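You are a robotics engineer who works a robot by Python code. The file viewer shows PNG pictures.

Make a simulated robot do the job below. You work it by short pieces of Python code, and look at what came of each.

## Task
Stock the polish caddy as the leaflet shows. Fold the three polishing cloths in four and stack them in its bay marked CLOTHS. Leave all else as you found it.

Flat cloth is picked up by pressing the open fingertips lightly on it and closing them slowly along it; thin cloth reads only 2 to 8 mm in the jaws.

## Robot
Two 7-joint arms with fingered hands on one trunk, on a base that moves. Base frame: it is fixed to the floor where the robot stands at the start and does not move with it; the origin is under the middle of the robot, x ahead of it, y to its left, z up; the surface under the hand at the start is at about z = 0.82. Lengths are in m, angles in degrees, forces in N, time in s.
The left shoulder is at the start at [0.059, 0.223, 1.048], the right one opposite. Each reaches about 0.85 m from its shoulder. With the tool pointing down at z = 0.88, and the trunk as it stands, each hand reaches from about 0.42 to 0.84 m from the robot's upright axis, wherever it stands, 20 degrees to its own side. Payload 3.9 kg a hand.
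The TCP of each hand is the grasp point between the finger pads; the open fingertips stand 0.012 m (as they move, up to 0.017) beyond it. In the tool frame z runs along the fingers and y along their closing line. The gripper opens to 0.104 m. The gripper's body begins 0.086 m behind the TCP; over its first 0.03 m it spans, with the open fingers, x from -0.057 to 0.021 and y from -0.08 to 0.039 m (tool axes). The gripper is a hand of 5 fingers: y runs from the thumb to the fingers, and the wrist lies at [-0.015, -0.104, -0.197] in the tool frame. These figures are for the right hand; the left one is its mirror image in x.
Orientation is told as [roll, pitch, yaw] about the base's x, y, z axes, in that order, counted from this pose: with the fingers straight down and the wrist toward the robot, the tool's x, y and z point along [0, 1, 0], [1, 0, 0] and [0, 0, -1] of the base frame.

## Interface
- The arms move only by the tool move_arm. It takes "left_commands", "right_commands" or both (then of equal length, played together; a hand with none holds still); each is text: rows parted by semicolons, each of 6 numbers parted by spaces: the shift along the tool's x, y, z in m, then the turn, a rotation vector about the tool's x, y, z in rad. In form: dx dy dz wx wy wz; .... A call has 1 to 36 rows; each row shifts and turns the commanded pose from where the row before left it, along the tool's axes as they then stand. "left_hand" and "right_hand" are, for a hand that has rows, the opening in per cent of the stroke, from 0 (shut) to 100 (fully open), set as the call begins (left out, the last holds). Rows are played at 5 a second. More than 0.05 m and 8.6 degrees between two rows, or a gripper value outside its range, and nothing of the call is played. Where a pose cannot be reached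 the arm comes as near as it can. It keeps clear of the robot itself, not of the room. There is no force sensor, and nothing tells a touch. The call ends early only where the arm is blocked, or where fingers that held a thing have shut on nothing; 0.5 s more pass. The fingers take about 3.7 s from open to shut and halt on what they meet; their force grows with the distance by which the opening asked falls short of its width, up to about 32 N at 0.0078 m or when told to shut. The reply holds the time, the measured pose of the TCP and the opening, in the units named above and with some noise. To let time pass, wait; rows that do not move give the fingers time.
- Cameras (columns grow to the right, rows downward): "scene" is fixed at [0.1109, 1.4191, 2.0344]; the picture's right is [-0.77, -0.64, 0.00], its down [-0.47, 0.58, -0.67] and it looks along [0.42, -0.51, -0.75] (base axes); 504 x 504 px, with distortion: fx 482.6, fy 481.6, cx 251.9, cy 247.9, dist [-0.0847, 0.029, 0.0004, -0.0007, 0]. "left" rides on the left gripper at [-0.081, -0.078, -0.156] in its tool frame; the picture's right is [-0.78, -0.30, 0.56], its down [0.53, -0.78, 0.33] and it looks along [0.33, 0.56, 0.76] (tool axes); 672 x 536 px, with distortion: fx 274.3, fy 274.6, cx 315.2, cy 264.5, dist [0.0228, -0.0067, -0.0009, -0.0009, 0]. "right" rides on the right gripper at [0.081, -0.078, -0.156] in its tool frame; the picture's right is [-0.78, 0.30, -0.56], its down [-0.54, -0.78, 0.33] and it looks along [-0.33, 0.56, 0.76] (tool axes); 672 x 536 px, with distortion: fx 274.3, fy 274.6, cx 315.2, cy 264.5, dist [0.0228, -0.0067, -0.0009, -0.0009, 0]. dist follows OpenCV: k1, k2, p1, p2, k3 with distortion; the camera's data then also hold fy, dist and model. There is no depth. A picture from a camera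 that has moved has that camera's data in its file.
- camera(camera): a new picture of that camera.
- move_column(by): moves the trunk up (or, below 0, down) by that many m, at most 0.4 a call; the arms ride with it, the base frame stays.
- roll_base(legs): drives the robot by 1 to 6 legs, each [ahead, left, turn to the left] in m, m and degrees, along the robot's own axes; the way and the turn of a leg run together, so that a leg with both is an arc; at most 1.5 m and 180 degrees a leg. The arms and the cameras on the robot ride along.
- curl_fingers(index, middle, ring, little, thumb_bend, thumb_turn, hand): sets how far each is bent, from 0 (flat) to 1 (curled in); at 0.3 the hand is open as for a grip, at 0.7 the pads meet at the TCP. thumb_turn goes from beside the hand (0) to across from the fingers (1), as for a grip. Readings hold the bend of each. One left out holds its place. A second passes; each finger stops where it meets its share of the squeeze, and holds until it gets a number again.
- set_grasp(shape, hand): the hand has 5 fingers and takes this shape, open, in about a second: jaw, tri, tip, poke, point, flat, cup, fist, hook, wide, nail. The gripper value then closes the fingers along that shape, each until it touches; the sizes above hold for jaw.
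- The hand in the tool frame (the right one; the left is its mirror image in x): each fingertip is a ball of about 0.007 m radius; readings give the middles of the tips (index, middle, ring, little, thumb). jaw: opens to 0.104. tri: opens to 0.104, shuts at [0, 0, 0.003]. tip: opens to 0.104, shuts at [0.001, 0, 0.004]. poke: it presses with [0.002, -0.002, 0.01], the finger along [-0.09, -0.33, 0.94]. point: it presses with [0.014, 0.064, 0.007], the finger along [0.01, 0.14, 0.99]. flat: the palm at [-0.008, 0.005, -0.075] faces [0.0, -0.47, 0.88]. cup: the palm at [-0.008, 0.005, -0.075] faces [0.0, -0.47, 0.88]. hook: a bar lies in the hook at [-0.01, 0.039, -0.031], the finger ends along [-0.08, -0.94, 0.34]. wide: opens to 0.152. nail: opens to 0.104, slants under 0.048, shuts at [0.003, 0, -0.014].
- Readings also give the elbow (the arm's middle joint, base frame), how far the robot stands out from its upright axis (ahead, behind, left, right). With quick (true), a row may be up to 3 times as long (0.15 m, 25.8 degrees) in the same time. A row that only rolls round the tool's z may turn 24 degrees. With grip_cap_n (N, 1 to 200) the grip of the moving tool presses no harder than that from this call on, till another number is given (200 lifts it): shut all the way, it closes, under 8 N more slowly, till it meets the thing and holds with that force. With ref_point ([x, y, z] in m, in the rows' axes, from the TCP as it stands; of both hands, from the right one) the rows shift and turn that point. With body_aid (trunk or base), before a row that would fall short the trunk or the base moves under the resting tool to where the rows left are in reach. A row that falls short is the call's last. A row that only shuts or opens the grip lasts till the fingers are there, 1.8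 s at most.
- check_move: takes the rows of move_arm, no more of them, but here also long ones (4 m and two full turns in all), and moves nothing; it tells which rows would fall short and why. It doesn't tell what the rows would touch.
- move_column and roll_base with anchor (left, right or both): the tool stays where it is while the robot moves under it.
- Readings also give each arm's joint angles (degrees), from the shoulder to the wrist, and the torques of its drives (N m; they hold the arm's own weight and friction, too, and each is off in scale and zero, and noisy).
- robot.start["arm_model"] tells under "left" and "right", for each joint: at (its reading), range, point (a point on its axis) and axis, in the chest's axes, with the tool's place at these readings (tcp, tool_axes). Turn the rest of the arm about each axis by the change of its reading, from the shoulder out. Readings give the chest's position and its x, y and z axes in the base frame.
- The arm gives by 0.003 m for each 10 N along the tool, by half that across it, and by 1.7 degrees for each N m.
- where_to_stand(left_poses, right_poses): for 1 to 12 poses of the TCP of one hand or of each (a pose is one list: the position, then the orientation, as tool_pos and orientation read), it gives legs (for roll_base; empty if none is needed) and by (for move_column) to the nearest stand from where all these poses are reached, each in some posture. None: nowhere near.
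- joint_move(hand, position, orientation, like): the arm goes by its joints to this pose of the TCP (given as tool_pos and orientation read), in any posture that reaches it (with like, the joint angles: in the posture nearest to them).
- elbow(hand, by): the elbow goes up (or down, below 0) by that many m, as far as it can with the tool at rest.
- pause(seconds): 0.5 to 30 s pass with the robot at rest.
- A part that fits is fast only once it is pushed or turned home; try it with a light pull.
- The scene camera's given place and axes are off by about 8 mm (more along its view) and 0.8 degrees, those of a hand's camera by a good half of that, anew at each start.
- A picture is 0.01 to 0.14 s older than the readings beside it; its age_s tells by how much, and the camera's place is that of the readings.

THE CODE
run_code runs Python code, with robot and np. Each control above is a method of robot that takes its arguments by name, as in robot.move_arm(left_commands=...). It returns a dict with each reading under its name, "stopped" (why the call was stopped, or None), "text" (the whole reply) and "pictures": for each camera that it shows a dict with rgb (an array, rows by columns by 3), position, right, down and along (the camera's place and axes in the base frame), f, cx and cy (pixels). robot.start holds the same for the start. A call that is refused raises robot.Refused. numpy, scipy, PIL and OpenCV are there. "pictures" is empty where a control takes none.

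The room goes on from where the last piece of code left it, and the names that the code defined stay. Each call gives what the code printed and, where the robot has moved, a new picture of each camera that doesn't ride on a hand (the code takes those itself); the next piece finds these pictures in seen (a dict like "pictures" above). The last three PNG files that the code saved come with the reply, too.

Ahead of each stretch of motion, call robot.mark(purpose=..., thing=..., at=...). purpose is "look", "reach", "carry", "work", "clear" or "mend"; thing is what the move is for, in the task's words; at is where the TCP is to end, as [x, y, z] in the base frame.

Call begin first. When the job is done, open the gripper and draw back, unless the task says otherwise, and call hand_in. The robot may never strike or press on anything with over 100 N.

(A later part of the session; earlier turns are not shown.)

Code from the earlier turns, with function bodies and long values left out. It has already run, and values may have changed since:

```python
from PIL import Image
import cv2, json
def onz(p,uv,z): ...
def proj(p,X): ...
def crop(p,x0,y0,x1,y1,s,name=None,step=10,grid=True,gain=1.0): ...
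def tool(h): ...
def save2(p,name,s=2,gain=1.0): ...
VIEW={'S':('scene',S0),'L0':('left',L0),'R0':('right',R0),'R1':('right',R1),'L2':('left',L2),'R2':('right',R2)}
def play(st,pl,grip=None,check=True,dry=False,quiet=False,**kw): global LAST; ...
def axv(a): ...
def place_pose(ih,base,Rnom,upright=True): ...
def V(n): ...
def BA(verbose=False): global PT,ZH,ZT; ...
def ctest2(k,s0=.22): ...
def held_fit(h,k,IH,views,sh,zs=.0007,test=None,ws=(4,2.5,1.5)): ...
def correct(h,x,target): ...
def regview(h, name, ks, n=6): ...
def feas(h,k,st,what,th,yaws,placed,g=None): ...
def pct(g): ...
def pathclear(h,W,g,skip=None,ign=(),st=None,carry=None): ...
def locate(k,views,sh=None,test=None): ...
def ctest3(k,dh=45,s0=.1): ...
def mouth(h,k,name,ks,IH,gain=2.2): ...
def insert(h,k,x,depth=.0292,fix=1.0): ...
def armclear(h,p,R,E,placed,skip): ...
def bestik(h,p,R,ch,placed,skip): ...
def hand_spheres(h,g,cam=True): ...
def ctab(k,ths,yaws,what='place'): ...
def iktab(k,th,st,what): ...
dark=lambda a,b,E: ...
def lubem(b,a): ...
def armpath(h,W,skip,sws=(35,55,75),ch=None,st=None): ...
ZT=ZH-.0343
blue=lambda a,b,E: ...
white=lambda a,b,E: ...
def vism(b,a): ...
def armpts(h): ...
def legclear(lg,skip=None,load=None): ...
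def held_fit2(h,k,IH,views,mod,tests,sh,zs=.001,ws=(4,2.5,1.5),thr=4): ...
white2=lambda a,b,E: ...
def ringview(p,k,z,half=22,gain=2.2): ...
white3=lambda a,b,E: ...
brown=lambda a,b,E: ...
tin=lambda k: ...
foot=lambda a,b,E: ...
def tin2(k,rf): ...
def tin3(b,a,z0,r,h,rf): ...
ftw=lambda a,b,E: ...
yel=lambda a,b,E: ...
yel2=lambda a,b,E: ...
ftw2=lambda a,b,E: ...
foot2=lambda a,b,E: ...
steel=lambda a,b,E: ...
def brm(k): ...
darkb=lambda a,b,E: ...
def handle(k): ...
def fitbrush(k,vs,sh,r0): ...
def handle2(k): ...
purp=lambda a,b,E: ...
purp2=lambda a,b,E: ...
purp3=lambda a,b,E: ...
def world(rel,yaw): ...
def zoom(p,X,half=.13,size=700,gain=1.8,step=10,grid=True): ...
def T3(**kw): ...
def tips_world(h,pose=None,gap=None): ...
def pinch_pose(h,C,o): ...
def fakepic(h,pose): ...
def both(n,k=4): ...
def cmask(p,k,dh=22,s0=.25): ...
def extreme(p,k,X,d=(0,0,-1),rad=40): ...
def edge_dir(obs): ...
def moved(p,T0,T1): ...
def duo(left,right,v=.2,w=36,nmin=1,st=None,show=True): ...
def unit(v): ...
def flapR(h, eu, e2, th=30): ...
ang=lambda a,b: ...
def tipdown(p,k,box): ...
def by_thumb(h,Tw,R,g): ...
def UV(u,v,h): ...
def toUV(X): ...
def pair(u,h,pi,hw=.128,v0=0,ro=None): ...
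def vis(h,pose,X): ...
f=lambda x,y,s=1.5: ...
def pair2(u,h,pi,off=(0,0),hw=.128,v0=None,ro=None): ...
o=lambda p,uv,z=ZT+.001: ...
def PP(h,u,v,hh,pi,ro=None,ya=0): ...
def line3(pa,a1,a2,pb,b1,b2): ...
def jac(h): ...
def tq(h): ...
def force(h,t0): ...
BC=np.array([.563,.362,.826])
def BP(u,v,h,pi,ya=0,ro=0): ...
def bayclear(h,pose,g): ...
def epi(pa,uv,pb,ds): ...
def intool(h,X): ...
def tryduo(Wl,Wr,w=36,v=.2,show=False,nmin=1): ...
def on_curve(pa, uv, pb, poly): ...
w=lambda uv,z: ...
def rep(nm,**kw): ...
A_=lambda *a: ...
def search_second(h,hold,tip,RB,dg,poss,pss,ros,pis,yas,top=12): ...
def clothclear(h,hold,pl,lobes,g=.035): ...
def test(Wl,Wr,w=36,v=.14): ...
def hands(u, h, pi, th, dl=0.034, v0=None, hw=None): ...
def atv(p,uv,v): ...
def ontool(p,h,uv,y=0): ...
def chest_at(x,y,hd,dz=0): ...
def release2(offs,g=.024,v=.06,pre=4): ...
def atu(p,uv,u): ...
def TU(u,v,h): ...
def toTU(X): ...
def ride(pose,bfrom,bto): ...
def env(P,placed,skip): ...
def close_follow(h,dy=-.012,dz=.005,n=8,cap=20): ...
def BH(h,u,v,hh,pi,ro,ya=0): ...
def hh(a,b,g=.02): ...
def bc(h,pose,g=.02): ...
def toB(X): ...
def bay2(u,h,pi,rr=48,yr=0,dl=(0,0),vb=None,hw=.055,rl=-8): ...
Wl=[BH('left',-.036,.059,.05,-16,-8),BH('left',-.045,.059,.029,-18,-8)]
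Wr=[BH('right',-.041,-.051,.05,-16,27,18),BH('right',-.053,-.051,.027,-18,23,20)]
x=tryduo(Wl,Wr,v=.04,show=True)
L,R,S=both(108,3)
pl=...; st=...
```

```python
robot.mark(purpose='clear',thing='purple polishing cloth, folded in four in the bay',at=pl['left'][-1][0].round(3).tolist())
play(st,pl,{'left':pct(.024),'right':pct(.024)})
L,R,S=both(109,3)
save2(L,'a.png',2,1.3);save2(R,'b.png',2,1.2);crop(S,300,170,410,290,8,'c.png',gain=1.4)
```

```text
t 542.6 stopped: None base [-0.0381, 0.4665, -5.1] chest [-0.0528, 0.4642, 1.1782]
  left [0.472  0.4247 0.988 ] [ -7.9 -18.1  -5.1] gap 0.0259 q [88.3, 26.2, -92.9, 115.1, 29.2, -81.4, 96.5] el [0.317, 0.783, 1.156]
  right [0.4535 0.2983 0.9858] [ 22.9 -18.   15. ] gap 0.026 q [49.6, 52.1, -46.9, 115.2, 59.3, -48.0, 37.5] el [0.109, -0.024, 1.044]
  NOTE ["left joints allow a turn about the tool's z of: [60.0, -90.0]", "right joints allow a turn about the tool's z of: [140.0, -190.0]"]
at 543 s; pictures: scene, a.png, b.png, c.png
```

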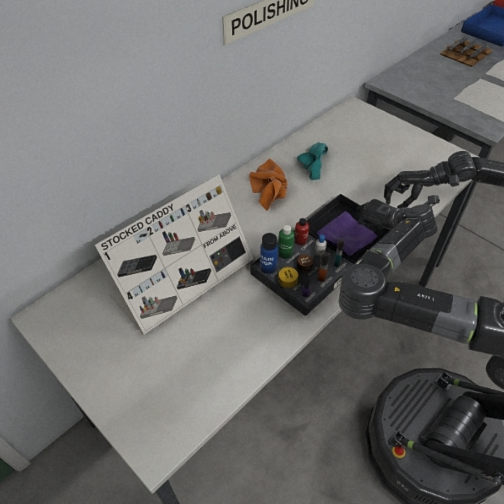

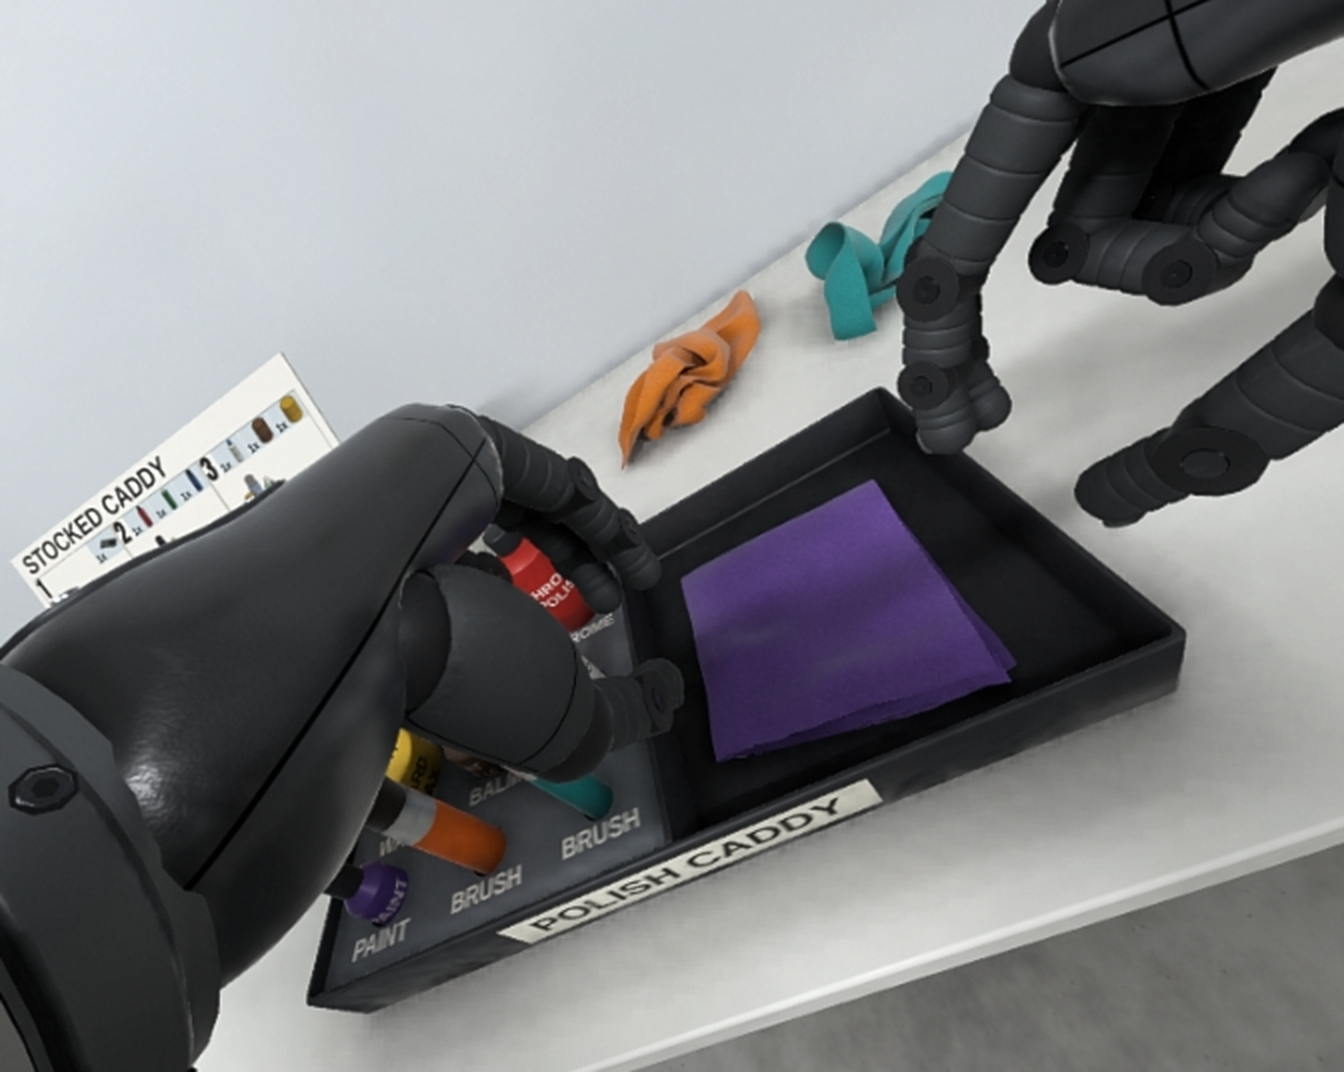

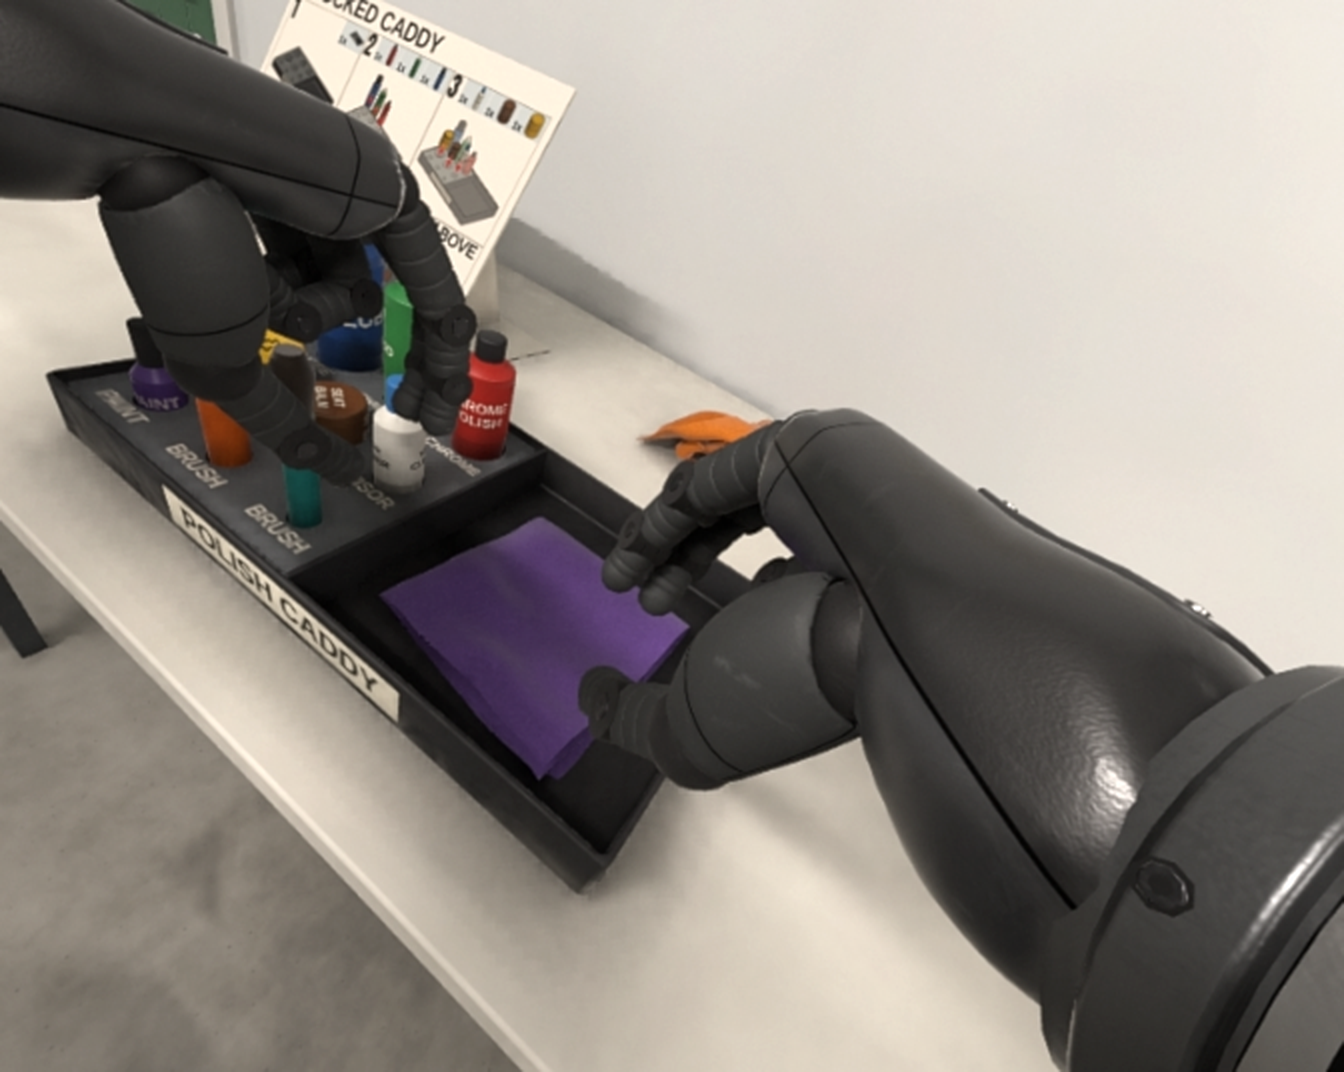

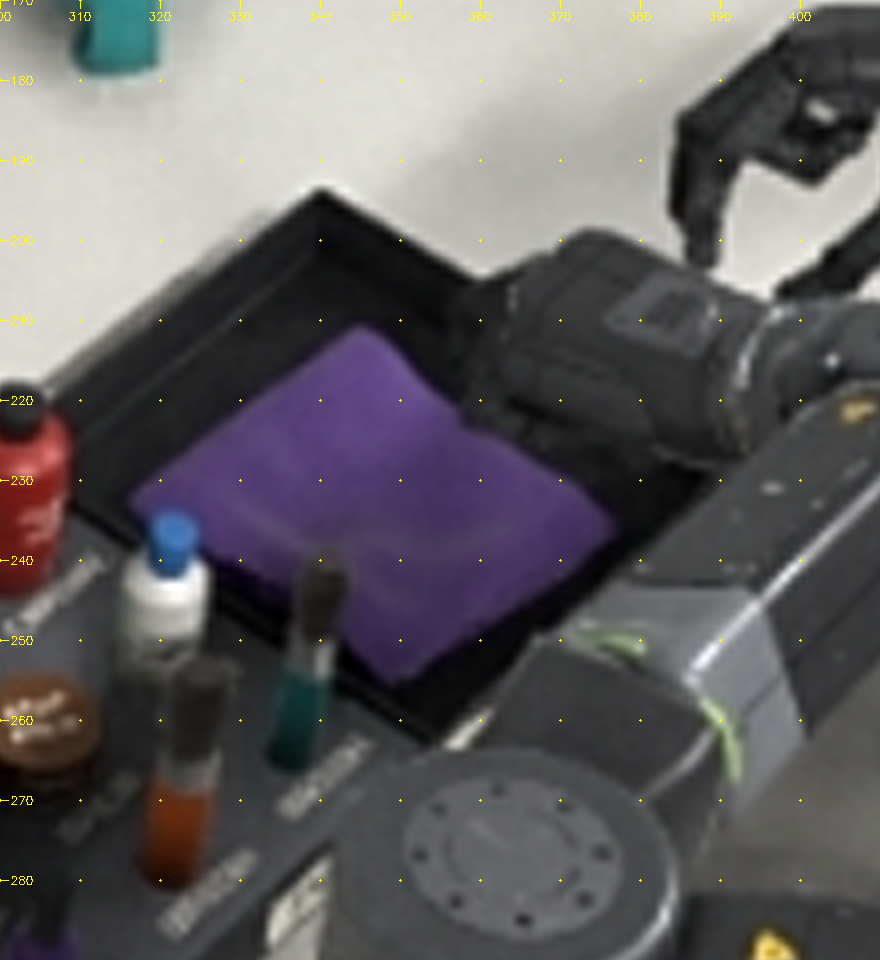

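```python
PUR=[toB(T3(L109=a,R109=b)) for a,b in(((358,380),(190.5,297)),((341,290),(270,258.5)),((438,240),(345,313)),((505,341),(270,389)))];print(PUR)
def tile(views,X,rad,name,size=480,gain=1.3,cols=4,marks=()):
    ims=[]
    for v in views:
        p=V(v);uv=proj(p,np.array(X));d=(np.array(X)-p['position'])@p['along'];r=rad*p['f']/d
        s=size/(2*r);x0,y0=uv[0]-r,uv[1]-r;im=crop(p,x0,y0,x0+2*r,y0+2*r,s,None,step=20 if r>45 else 10,gain=gain);im=cv2.resize(im,(size,size))
        for i,M in enumerate(marks):
            q=proj(p,np.array(M));c=(int((q[0]-x0)*s),int((q[1]-y0)*s));cv2.circle(im,c,4,(255,0,0),1);cv2.putText(im,str(i),(c[0]+5,c[1]-3),0,.45,(255,0,0),1)
        cv2.putText(im,v,(size-70,size-8),0,.6,(255,255,255),2);ims.append(im)
    while len(ims)%cols: ims.append(np.zeros_like(ims[0]))
    Image.fromarray(np.vstack([np.hstack(ims[i:i+cols]) for i in range(0,len(ims),cols)])).save(name)
tile(['L105','L106','L107','L108','R106','R107','R108','R102','R98','L85','R92','S109'],(0.85,0.13,0.85),.12,'a.png',size=620,cols=3)
```

```text
[0.5001 0.453  0.8391] [[0.0, 0.0], [0.0, -0.0]]
[0.6354 0.4292 0.8364] [[-0.1, -0.2], [-0.1, 0.2]]
[0.613  0.2838 0.8429] [[-0.4, -0.7], [-0.4, 0.6]]
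[0.4711 0.3094 0.8272] [[-0.4, -0.6], [-0.4, 0.5]]
[array([-0.0706,  0.0852,  0.0131]), array([0.0662, 0.0732, 0.0104]), array([ 0.0567, -0.0735,  0.0169]), array([-0.0869, -0.0604,  0.0012])]
at 543 s; pictures: none, as the robot has not moved
```

View a.png

```text
The path a.png is not an absolute path, it should start with `/`. Maybe you meant /a.png?
```

```python
tile(['L105','L106','L107','L108','R106','R107'],(0.85,0.13,0.85),.12,'a.png',size=620,cols=3)
tile(['R108','R102','R98','L85','R92','S109'],(0.85,0.13,0.85),.12,'b.png',size=620,cols=3)
```

```text
at 543 s; pictures: a.png, b.png
```

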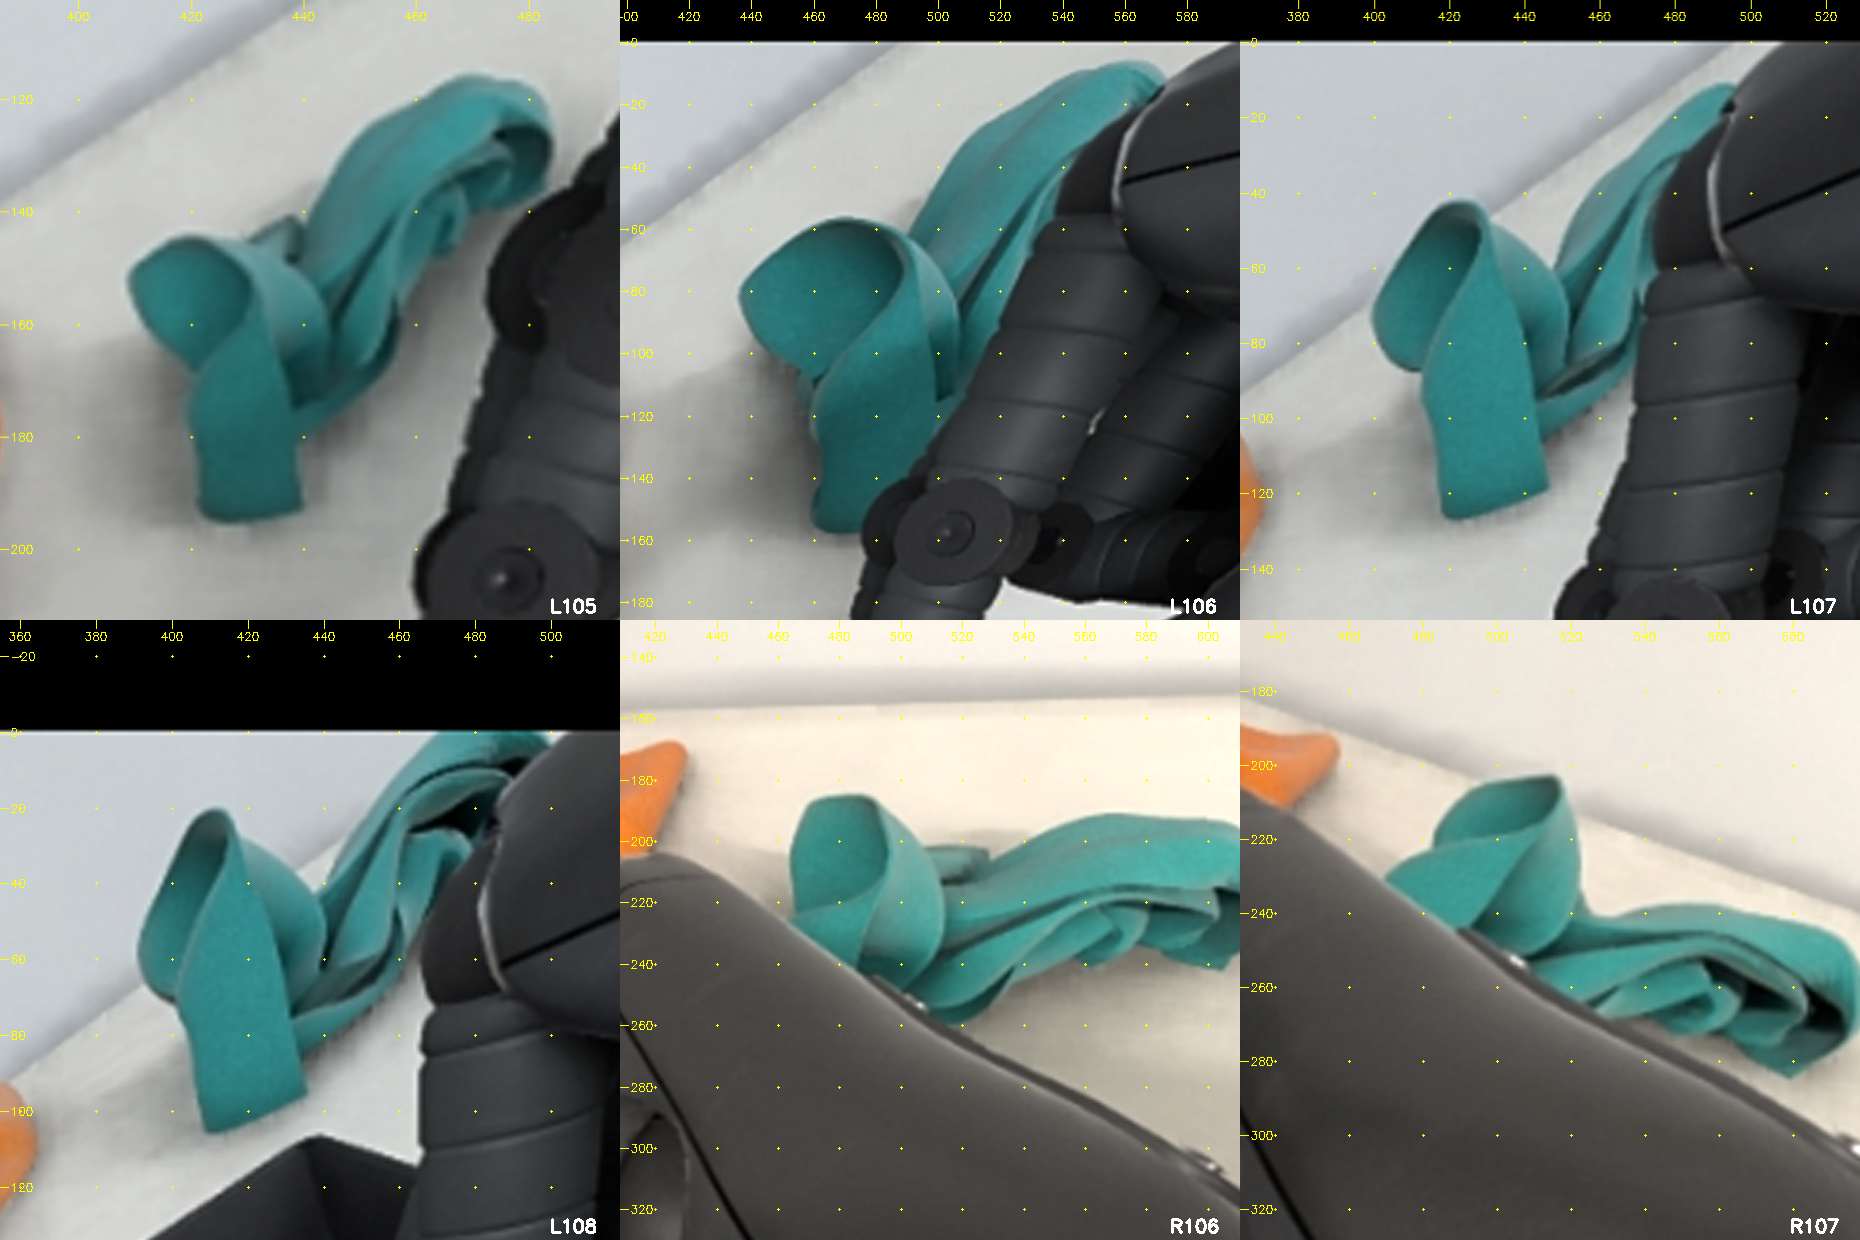

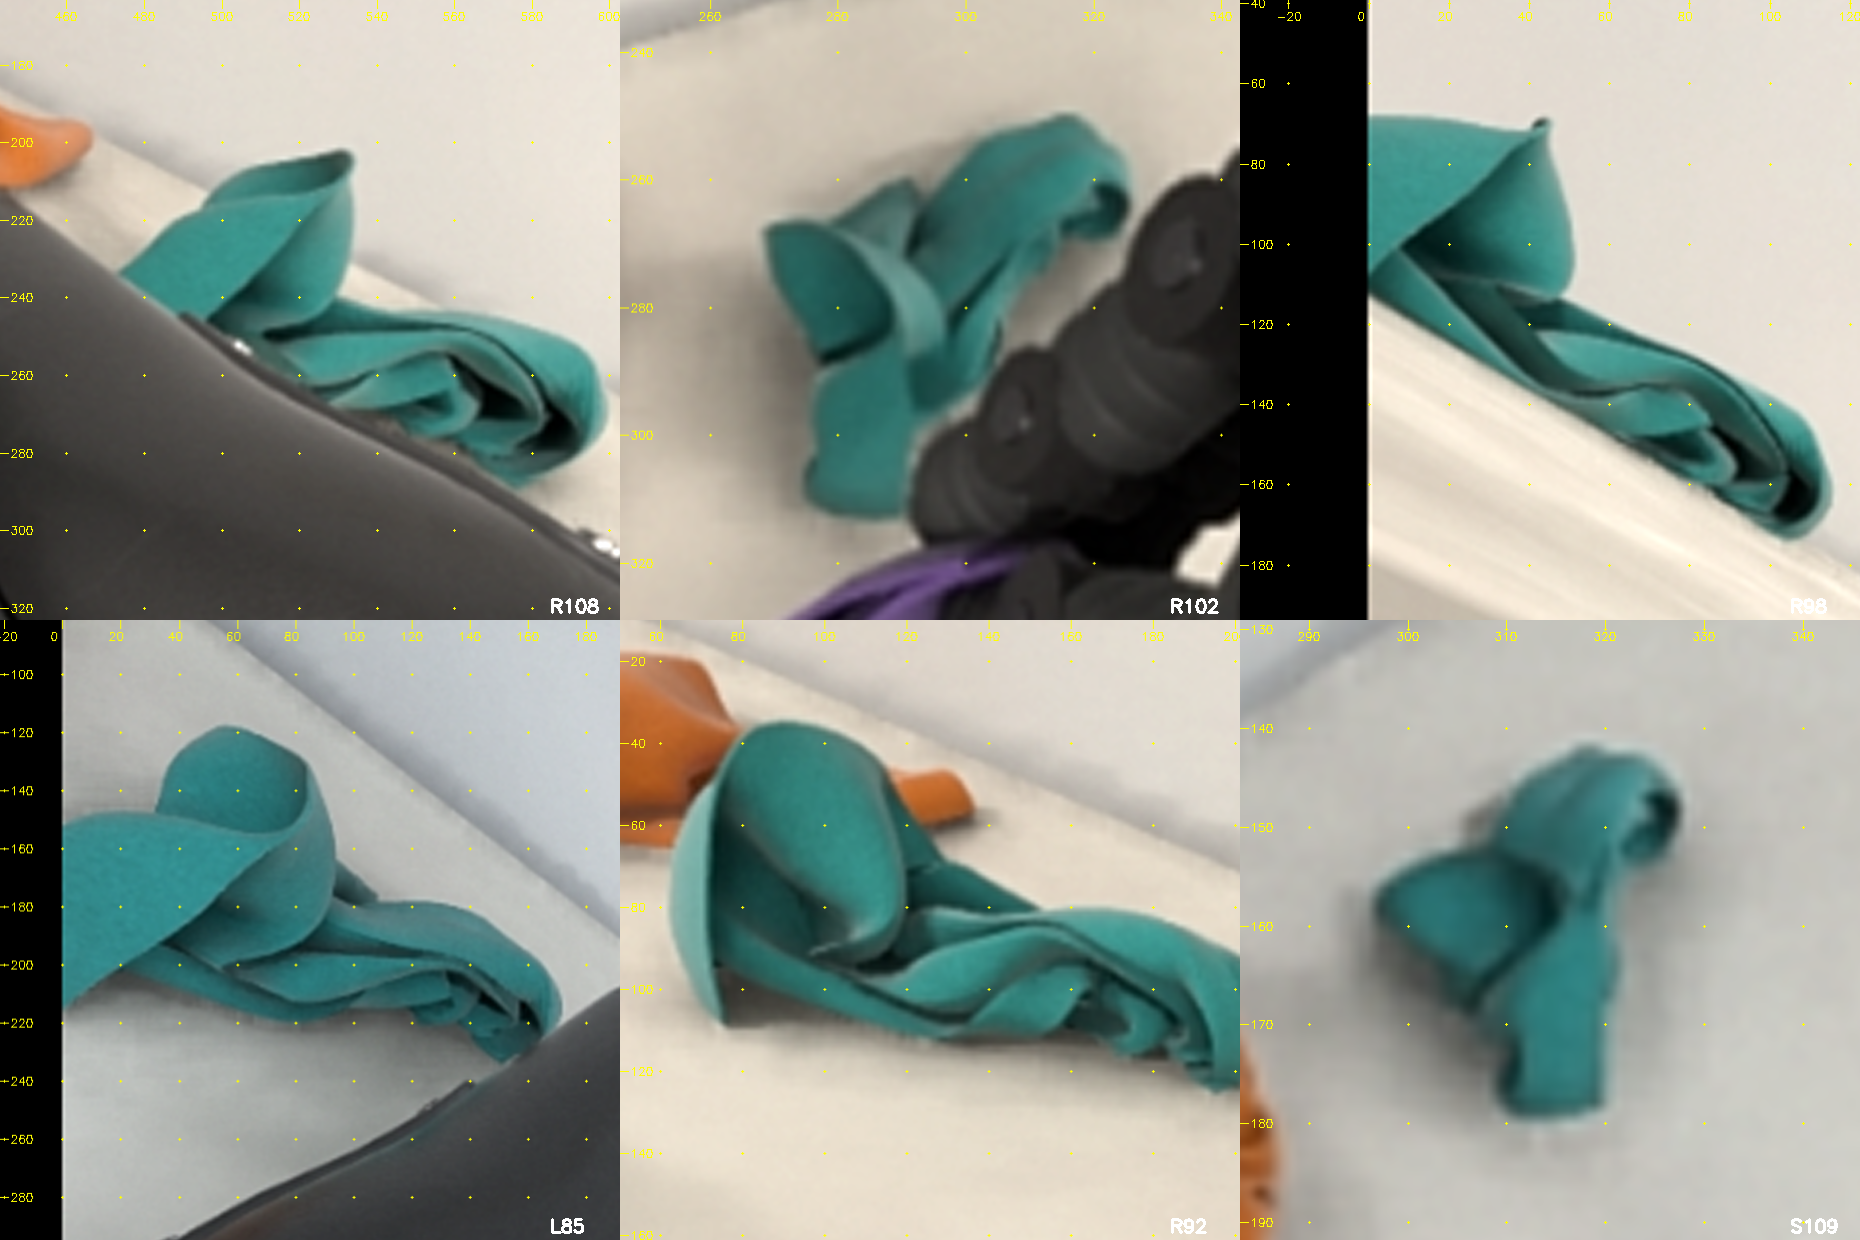

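```python
A=T3(L107=(446.5,119),L108=(435.5,96),L105=(440,193.5),R92=(76,109),S109=(320,178.3))
B=T3(L107=(420,127),L108=(409,106),L105=(423,195),S109=(311,179))
pol=[(76,109),(74,95),(72.5,75),(73.5,55),(78,42),(88,35)]
for uv in[(444,105),(442,90),(438,72),(431,55)]: print(on_curve(V('L107'),uv,V('R92'),pol))
print([onz(V('L107'),np.array(uv,float),ZT+.001) for uv in[(446.5,119),(433,123.5),(420,127)]])
vs=[k for k,(c,p) in VIEW.items() if c!='scene' and 'position' in p and (A-p['position'])@p['along']>.1 and 20<proj(p,A)[0]<650 and 20<proj(p,A)[1]<520 and np.linalg.norm(A-p['position'])<.62]
print([(k,VIEW[k][1]['position'].round(2).tolist()) for k in vs])
```

```text
[0.7913 0.1758 0.8214] [[0.1, -0.0], [0.3, -0.5], [0.4, -0.1], [-0.4, -0.2], [-0.3, 0.2]]
[0.8129 0.2033 0.8234] [[-0.2, -0.5], [0.7, -0.6], [-0.2, -0.0], [-0.1, 0.4]]
(array([0.7952, 0.1734, 0.8391]), np.float64(0.17720606877044995))
(array([0.799 , 0.1701, 0.8566]), np.float64(0.08787804411206333))
(array([0.8061, 0.1667, 0.8765]), np.float64(0.12455642134047369))
(array([0.8184, 0.1644, 0.8945]), np.float64(0.18830155991314027))
[array([0.7884, 0.1776, 0.8232]), array([0.799 , 0.1912, 0.8232]), array([0.8117, 0.2039, 0.8232])]
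[('R0', [0.5, -0.1, 1.22]), ('R2', [0.67, 0.47, 1.22]), ('R6', [0.57, 0.56, 1.12]), ('R7', [0.57, 0.56, 1.12]), ('R8', [0.81, 0.54, 1.19]), ('R9', [0.95, 0.59, 1.1]), ('R12', [0.58, 0.59, 1.14]), ('L15', [0.57, 0.62, 1.18]), ('R15', [0.62, 0.32, 1.24]), ('L15b', [0.57, 0.62, 1.18]), ('L16', [0.57, 0.62, 1.17]), ('L20', [0.47, 0.53, 1.1]), ('R20', [0.58, 0.21, 1.12]), ('L21', [0.48, 0.52, 1.09]), ('R21', [0.58, 0.21, 1.12]), ('R23', [0.58, 0.21, 1.12]), ('R24', [0.58, 0.21, 1.12]), ('R26', [0.57, 0.23, 1.12]), ('R27', [0.57, 0.23, 1.12]), ('L29', [0.4, 0.53, 1.12]), ('R29', [0.61, 0.23, 1.12]), ('L30', [0.4, 0.53, 1.11]), ('R30', [0.61, 0.23, 1.12]), ('R32', [0.61, 0.23, 1.12]), ('R34', [0.54, 0.35, 1.22]), ('L35', [0.56, 0.08, 1.23]), ('L36', [0.56, 0.08, 1.23]), ('L37', [0.56, 0.08, 1.23]), ('L38', [0.56, 0.08, 1.23]), ('L39', [0.53, 0.18, 1.13]), ('L40', [0.53, 0.18, 1.13]), ('L41', [0.53, 0.18, 1.25]), ('R46', [0.53, -0.2, 1.13]), ('R47', [0.53, -0.2, 1.13]), ('R48', [0.53, -0.2, 1.13]), ('L53', [0.73, -0.03, 1.11]), ('L54', [0.57, -0.02, 1.06]), ('L55', [0.48, -0.02, 0.97]), ('R55', [0.46, -0.25, 0.98]), ('L56', [0.47, -0.01, 0.97]), ('R56', [0.44, -0.24, 0.98]), ('L57', [0.45, 0.01, 1.09]), ('L61', [0.37, 0.3, 1.18]), ('L62', [0.53, 0.28, 1.01]), ('R64', [0.47, -0.13, 1.11]), ('R65', [0.47, -0.13, 1.11]), ('R66', [0.47, -0.12, 1.11]), ('L68', [0.53, 0.19, 1.29]), ('L69', [0.53, 0.19, 1.29]), ('L72', [0.48, -0.09, 1.11]), ('L73', [0.52, -0.13, 0.99]), ('L74', [0.52, -0.13, 0.99]), ('L75', [0.53, -0.13, 1.01]), ('L76', [0.53, -0.15, 0.99]), ('L77', [0.52, -0.14, 0.99]), ('L78', [0.54, -0.14, 1.03]), ('L86', [0.42, -0.11, 1.12]), ('L87', [0.56, -0.14, 1.22]), ('L88', [0.54, -0.14, 1.12]), ('L89', [0.54, -0.15, 1.12]), ('L92', [0.43, -0.04, 1.06]), ('R92', [0.42, -0.2,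 1.11]), ('L93', [0.46, -0.04, 1.06]), ('R93', [0.46, -0.2, 1.11]), ('L94', [0.31, -0.03, 1.0]), ('L95', [0.24, -0.02, 0.95]), ('L96', [0.26, -0.02, 0.95]), ('L103', [0.43, 0.35, 1.27]), ('L104', [0.43, 0.35, 1.27]), ('L106', [0.58, 0.36, 1.13]), ('R106', [0.58, 0.25, 1.12]), ('L107', [0.43, 0.37, 1.05]), ('R107', [0.43, 0.28, 1.05]), ('L108', [0.39, 0.38, 0.99]), ('R108', [0.38, 0.29, 1.0]), ('L109', [0.34, 0.38, 1.12]), ('R109', [0.33, 0.28, 1.13])]
at 543 s; pictures: none, as the robot has not moved
```

```python
mk=[A,B,(0.806,0.167,0.8765)]
tile(['R9','R8','R20','R29','L62','L53'],(0.83,0.17,0.85),.085,'a.png',size=620,cols=3,marks=mk)
tile(['L39','L35','L54','L55','R55','R93'],(0.83,0.17,0.85),.085,'b.png',size=620,cols=3,marks=mk)
```

```text
at 543 s; pictures: a.png, b.png
```

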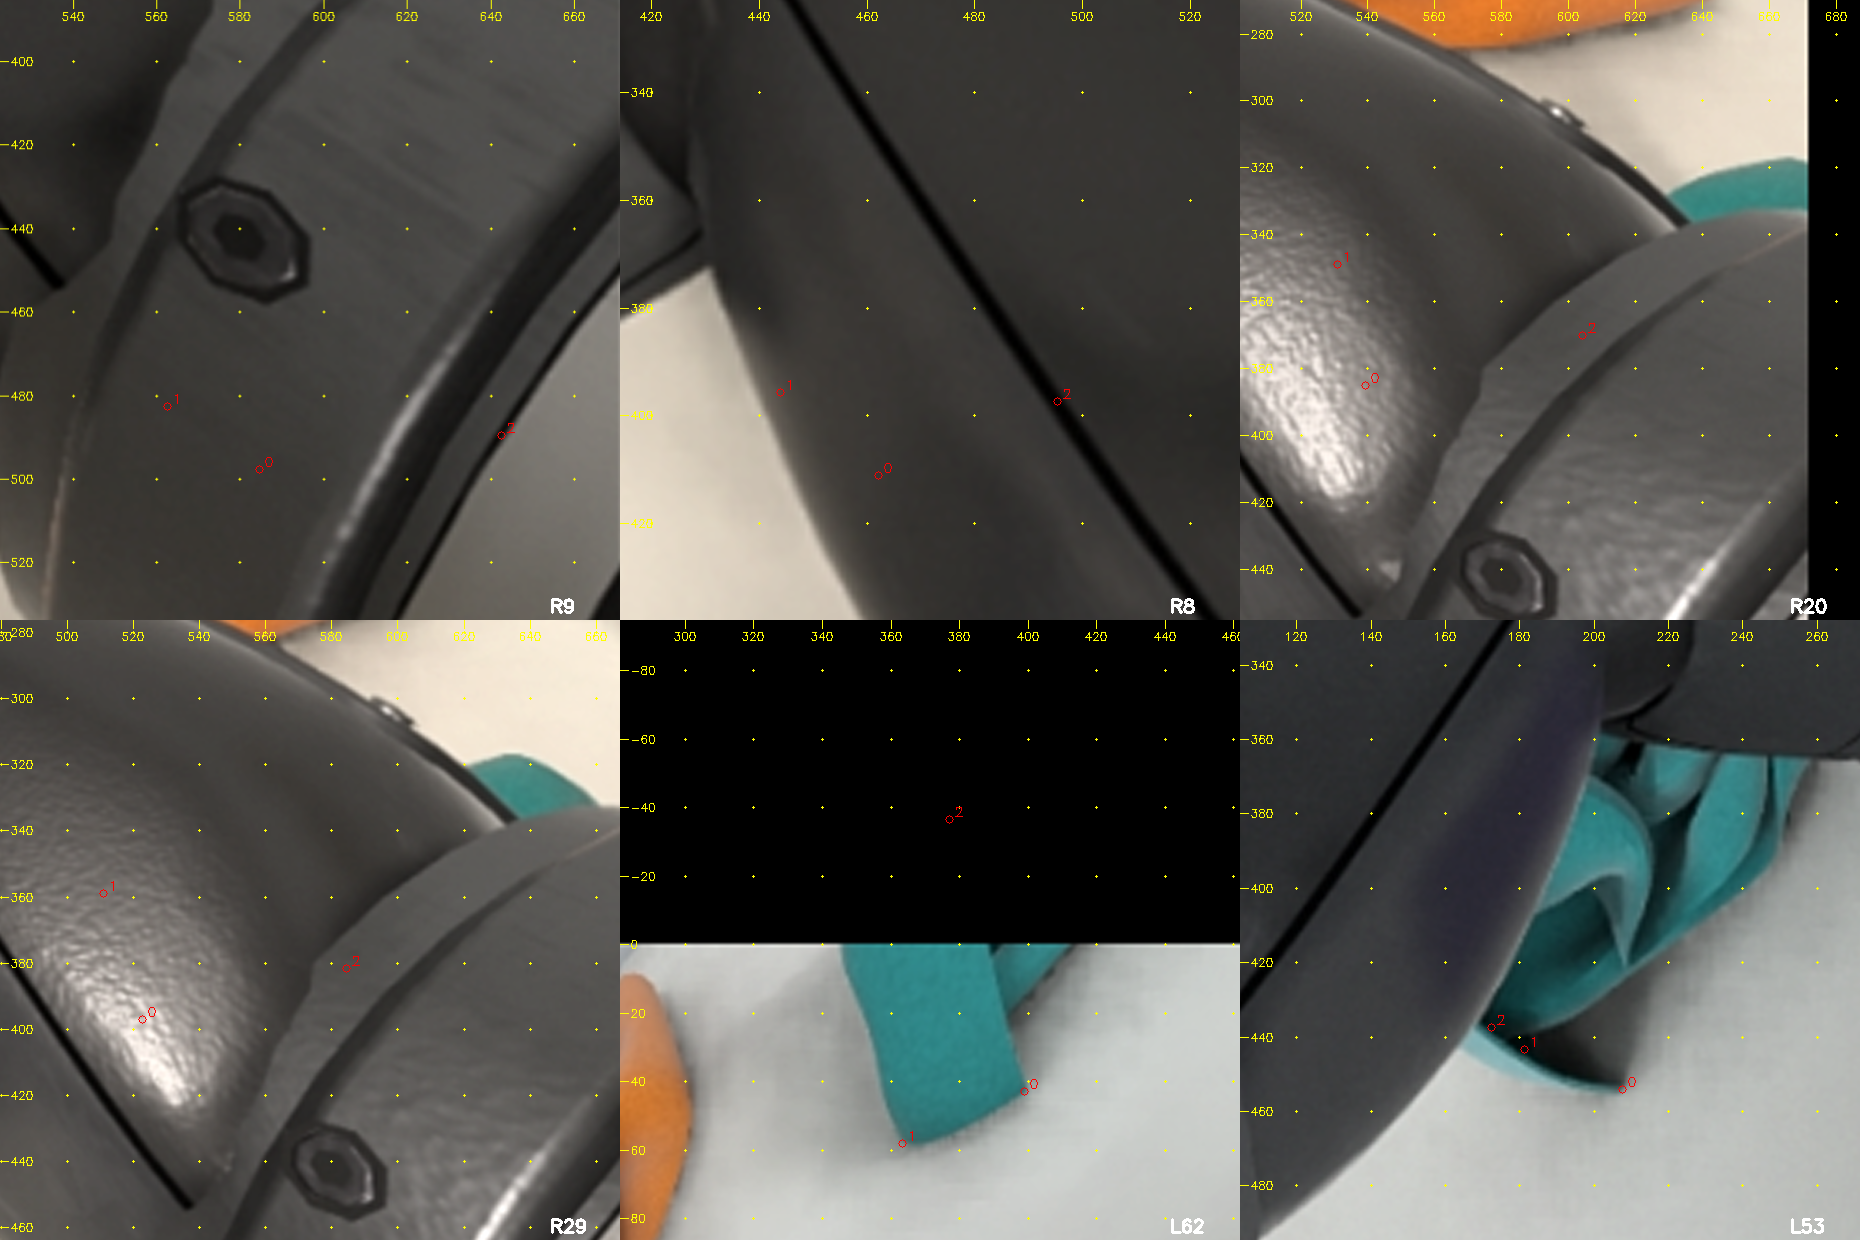

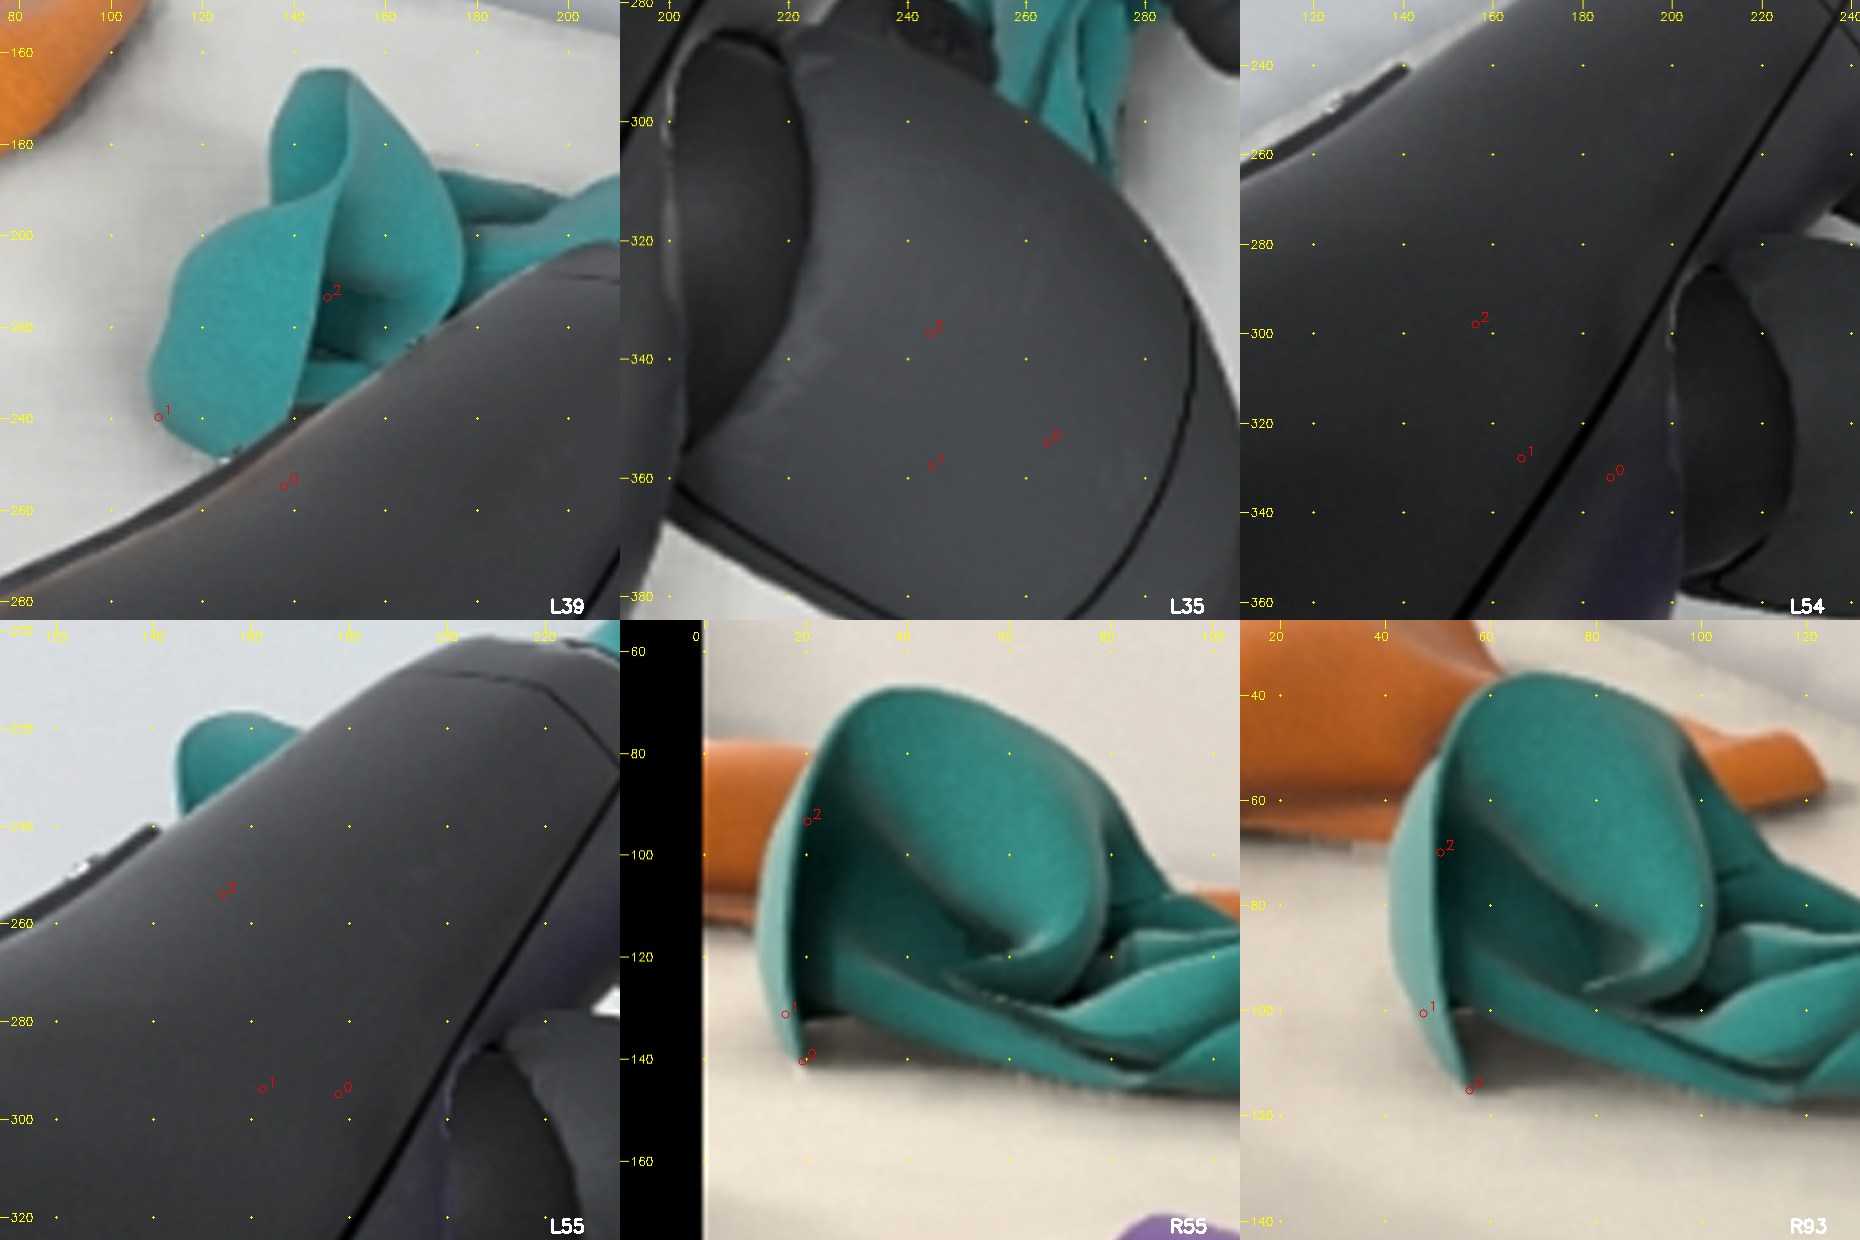

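```python
C=T3(L53=(209.5,421),R55=(48,123),R93=(77,96),R92=(97,90))
mk=[A,C]
tile(['L53','L85','R92','R98','L98','L84' ],(0.83,0.14,0.86),.07,'a.png',size=620,cols=3,marks=mk,gain=1.6)
tile(['R85','R86','L87','R94','R97','R90'],(0.83,0.14,0.86),.08,'b.png',size=620,cols=3,marks=mk,gain=1.5)
```

```text
[0.8124 0.1493 0.848 ] [[-0.1, -0.9], [-1.0, -1.4], [0.7, 0.3], [-0.2, 1.1]]
at 543 s; pictures: a.png, b.png
```

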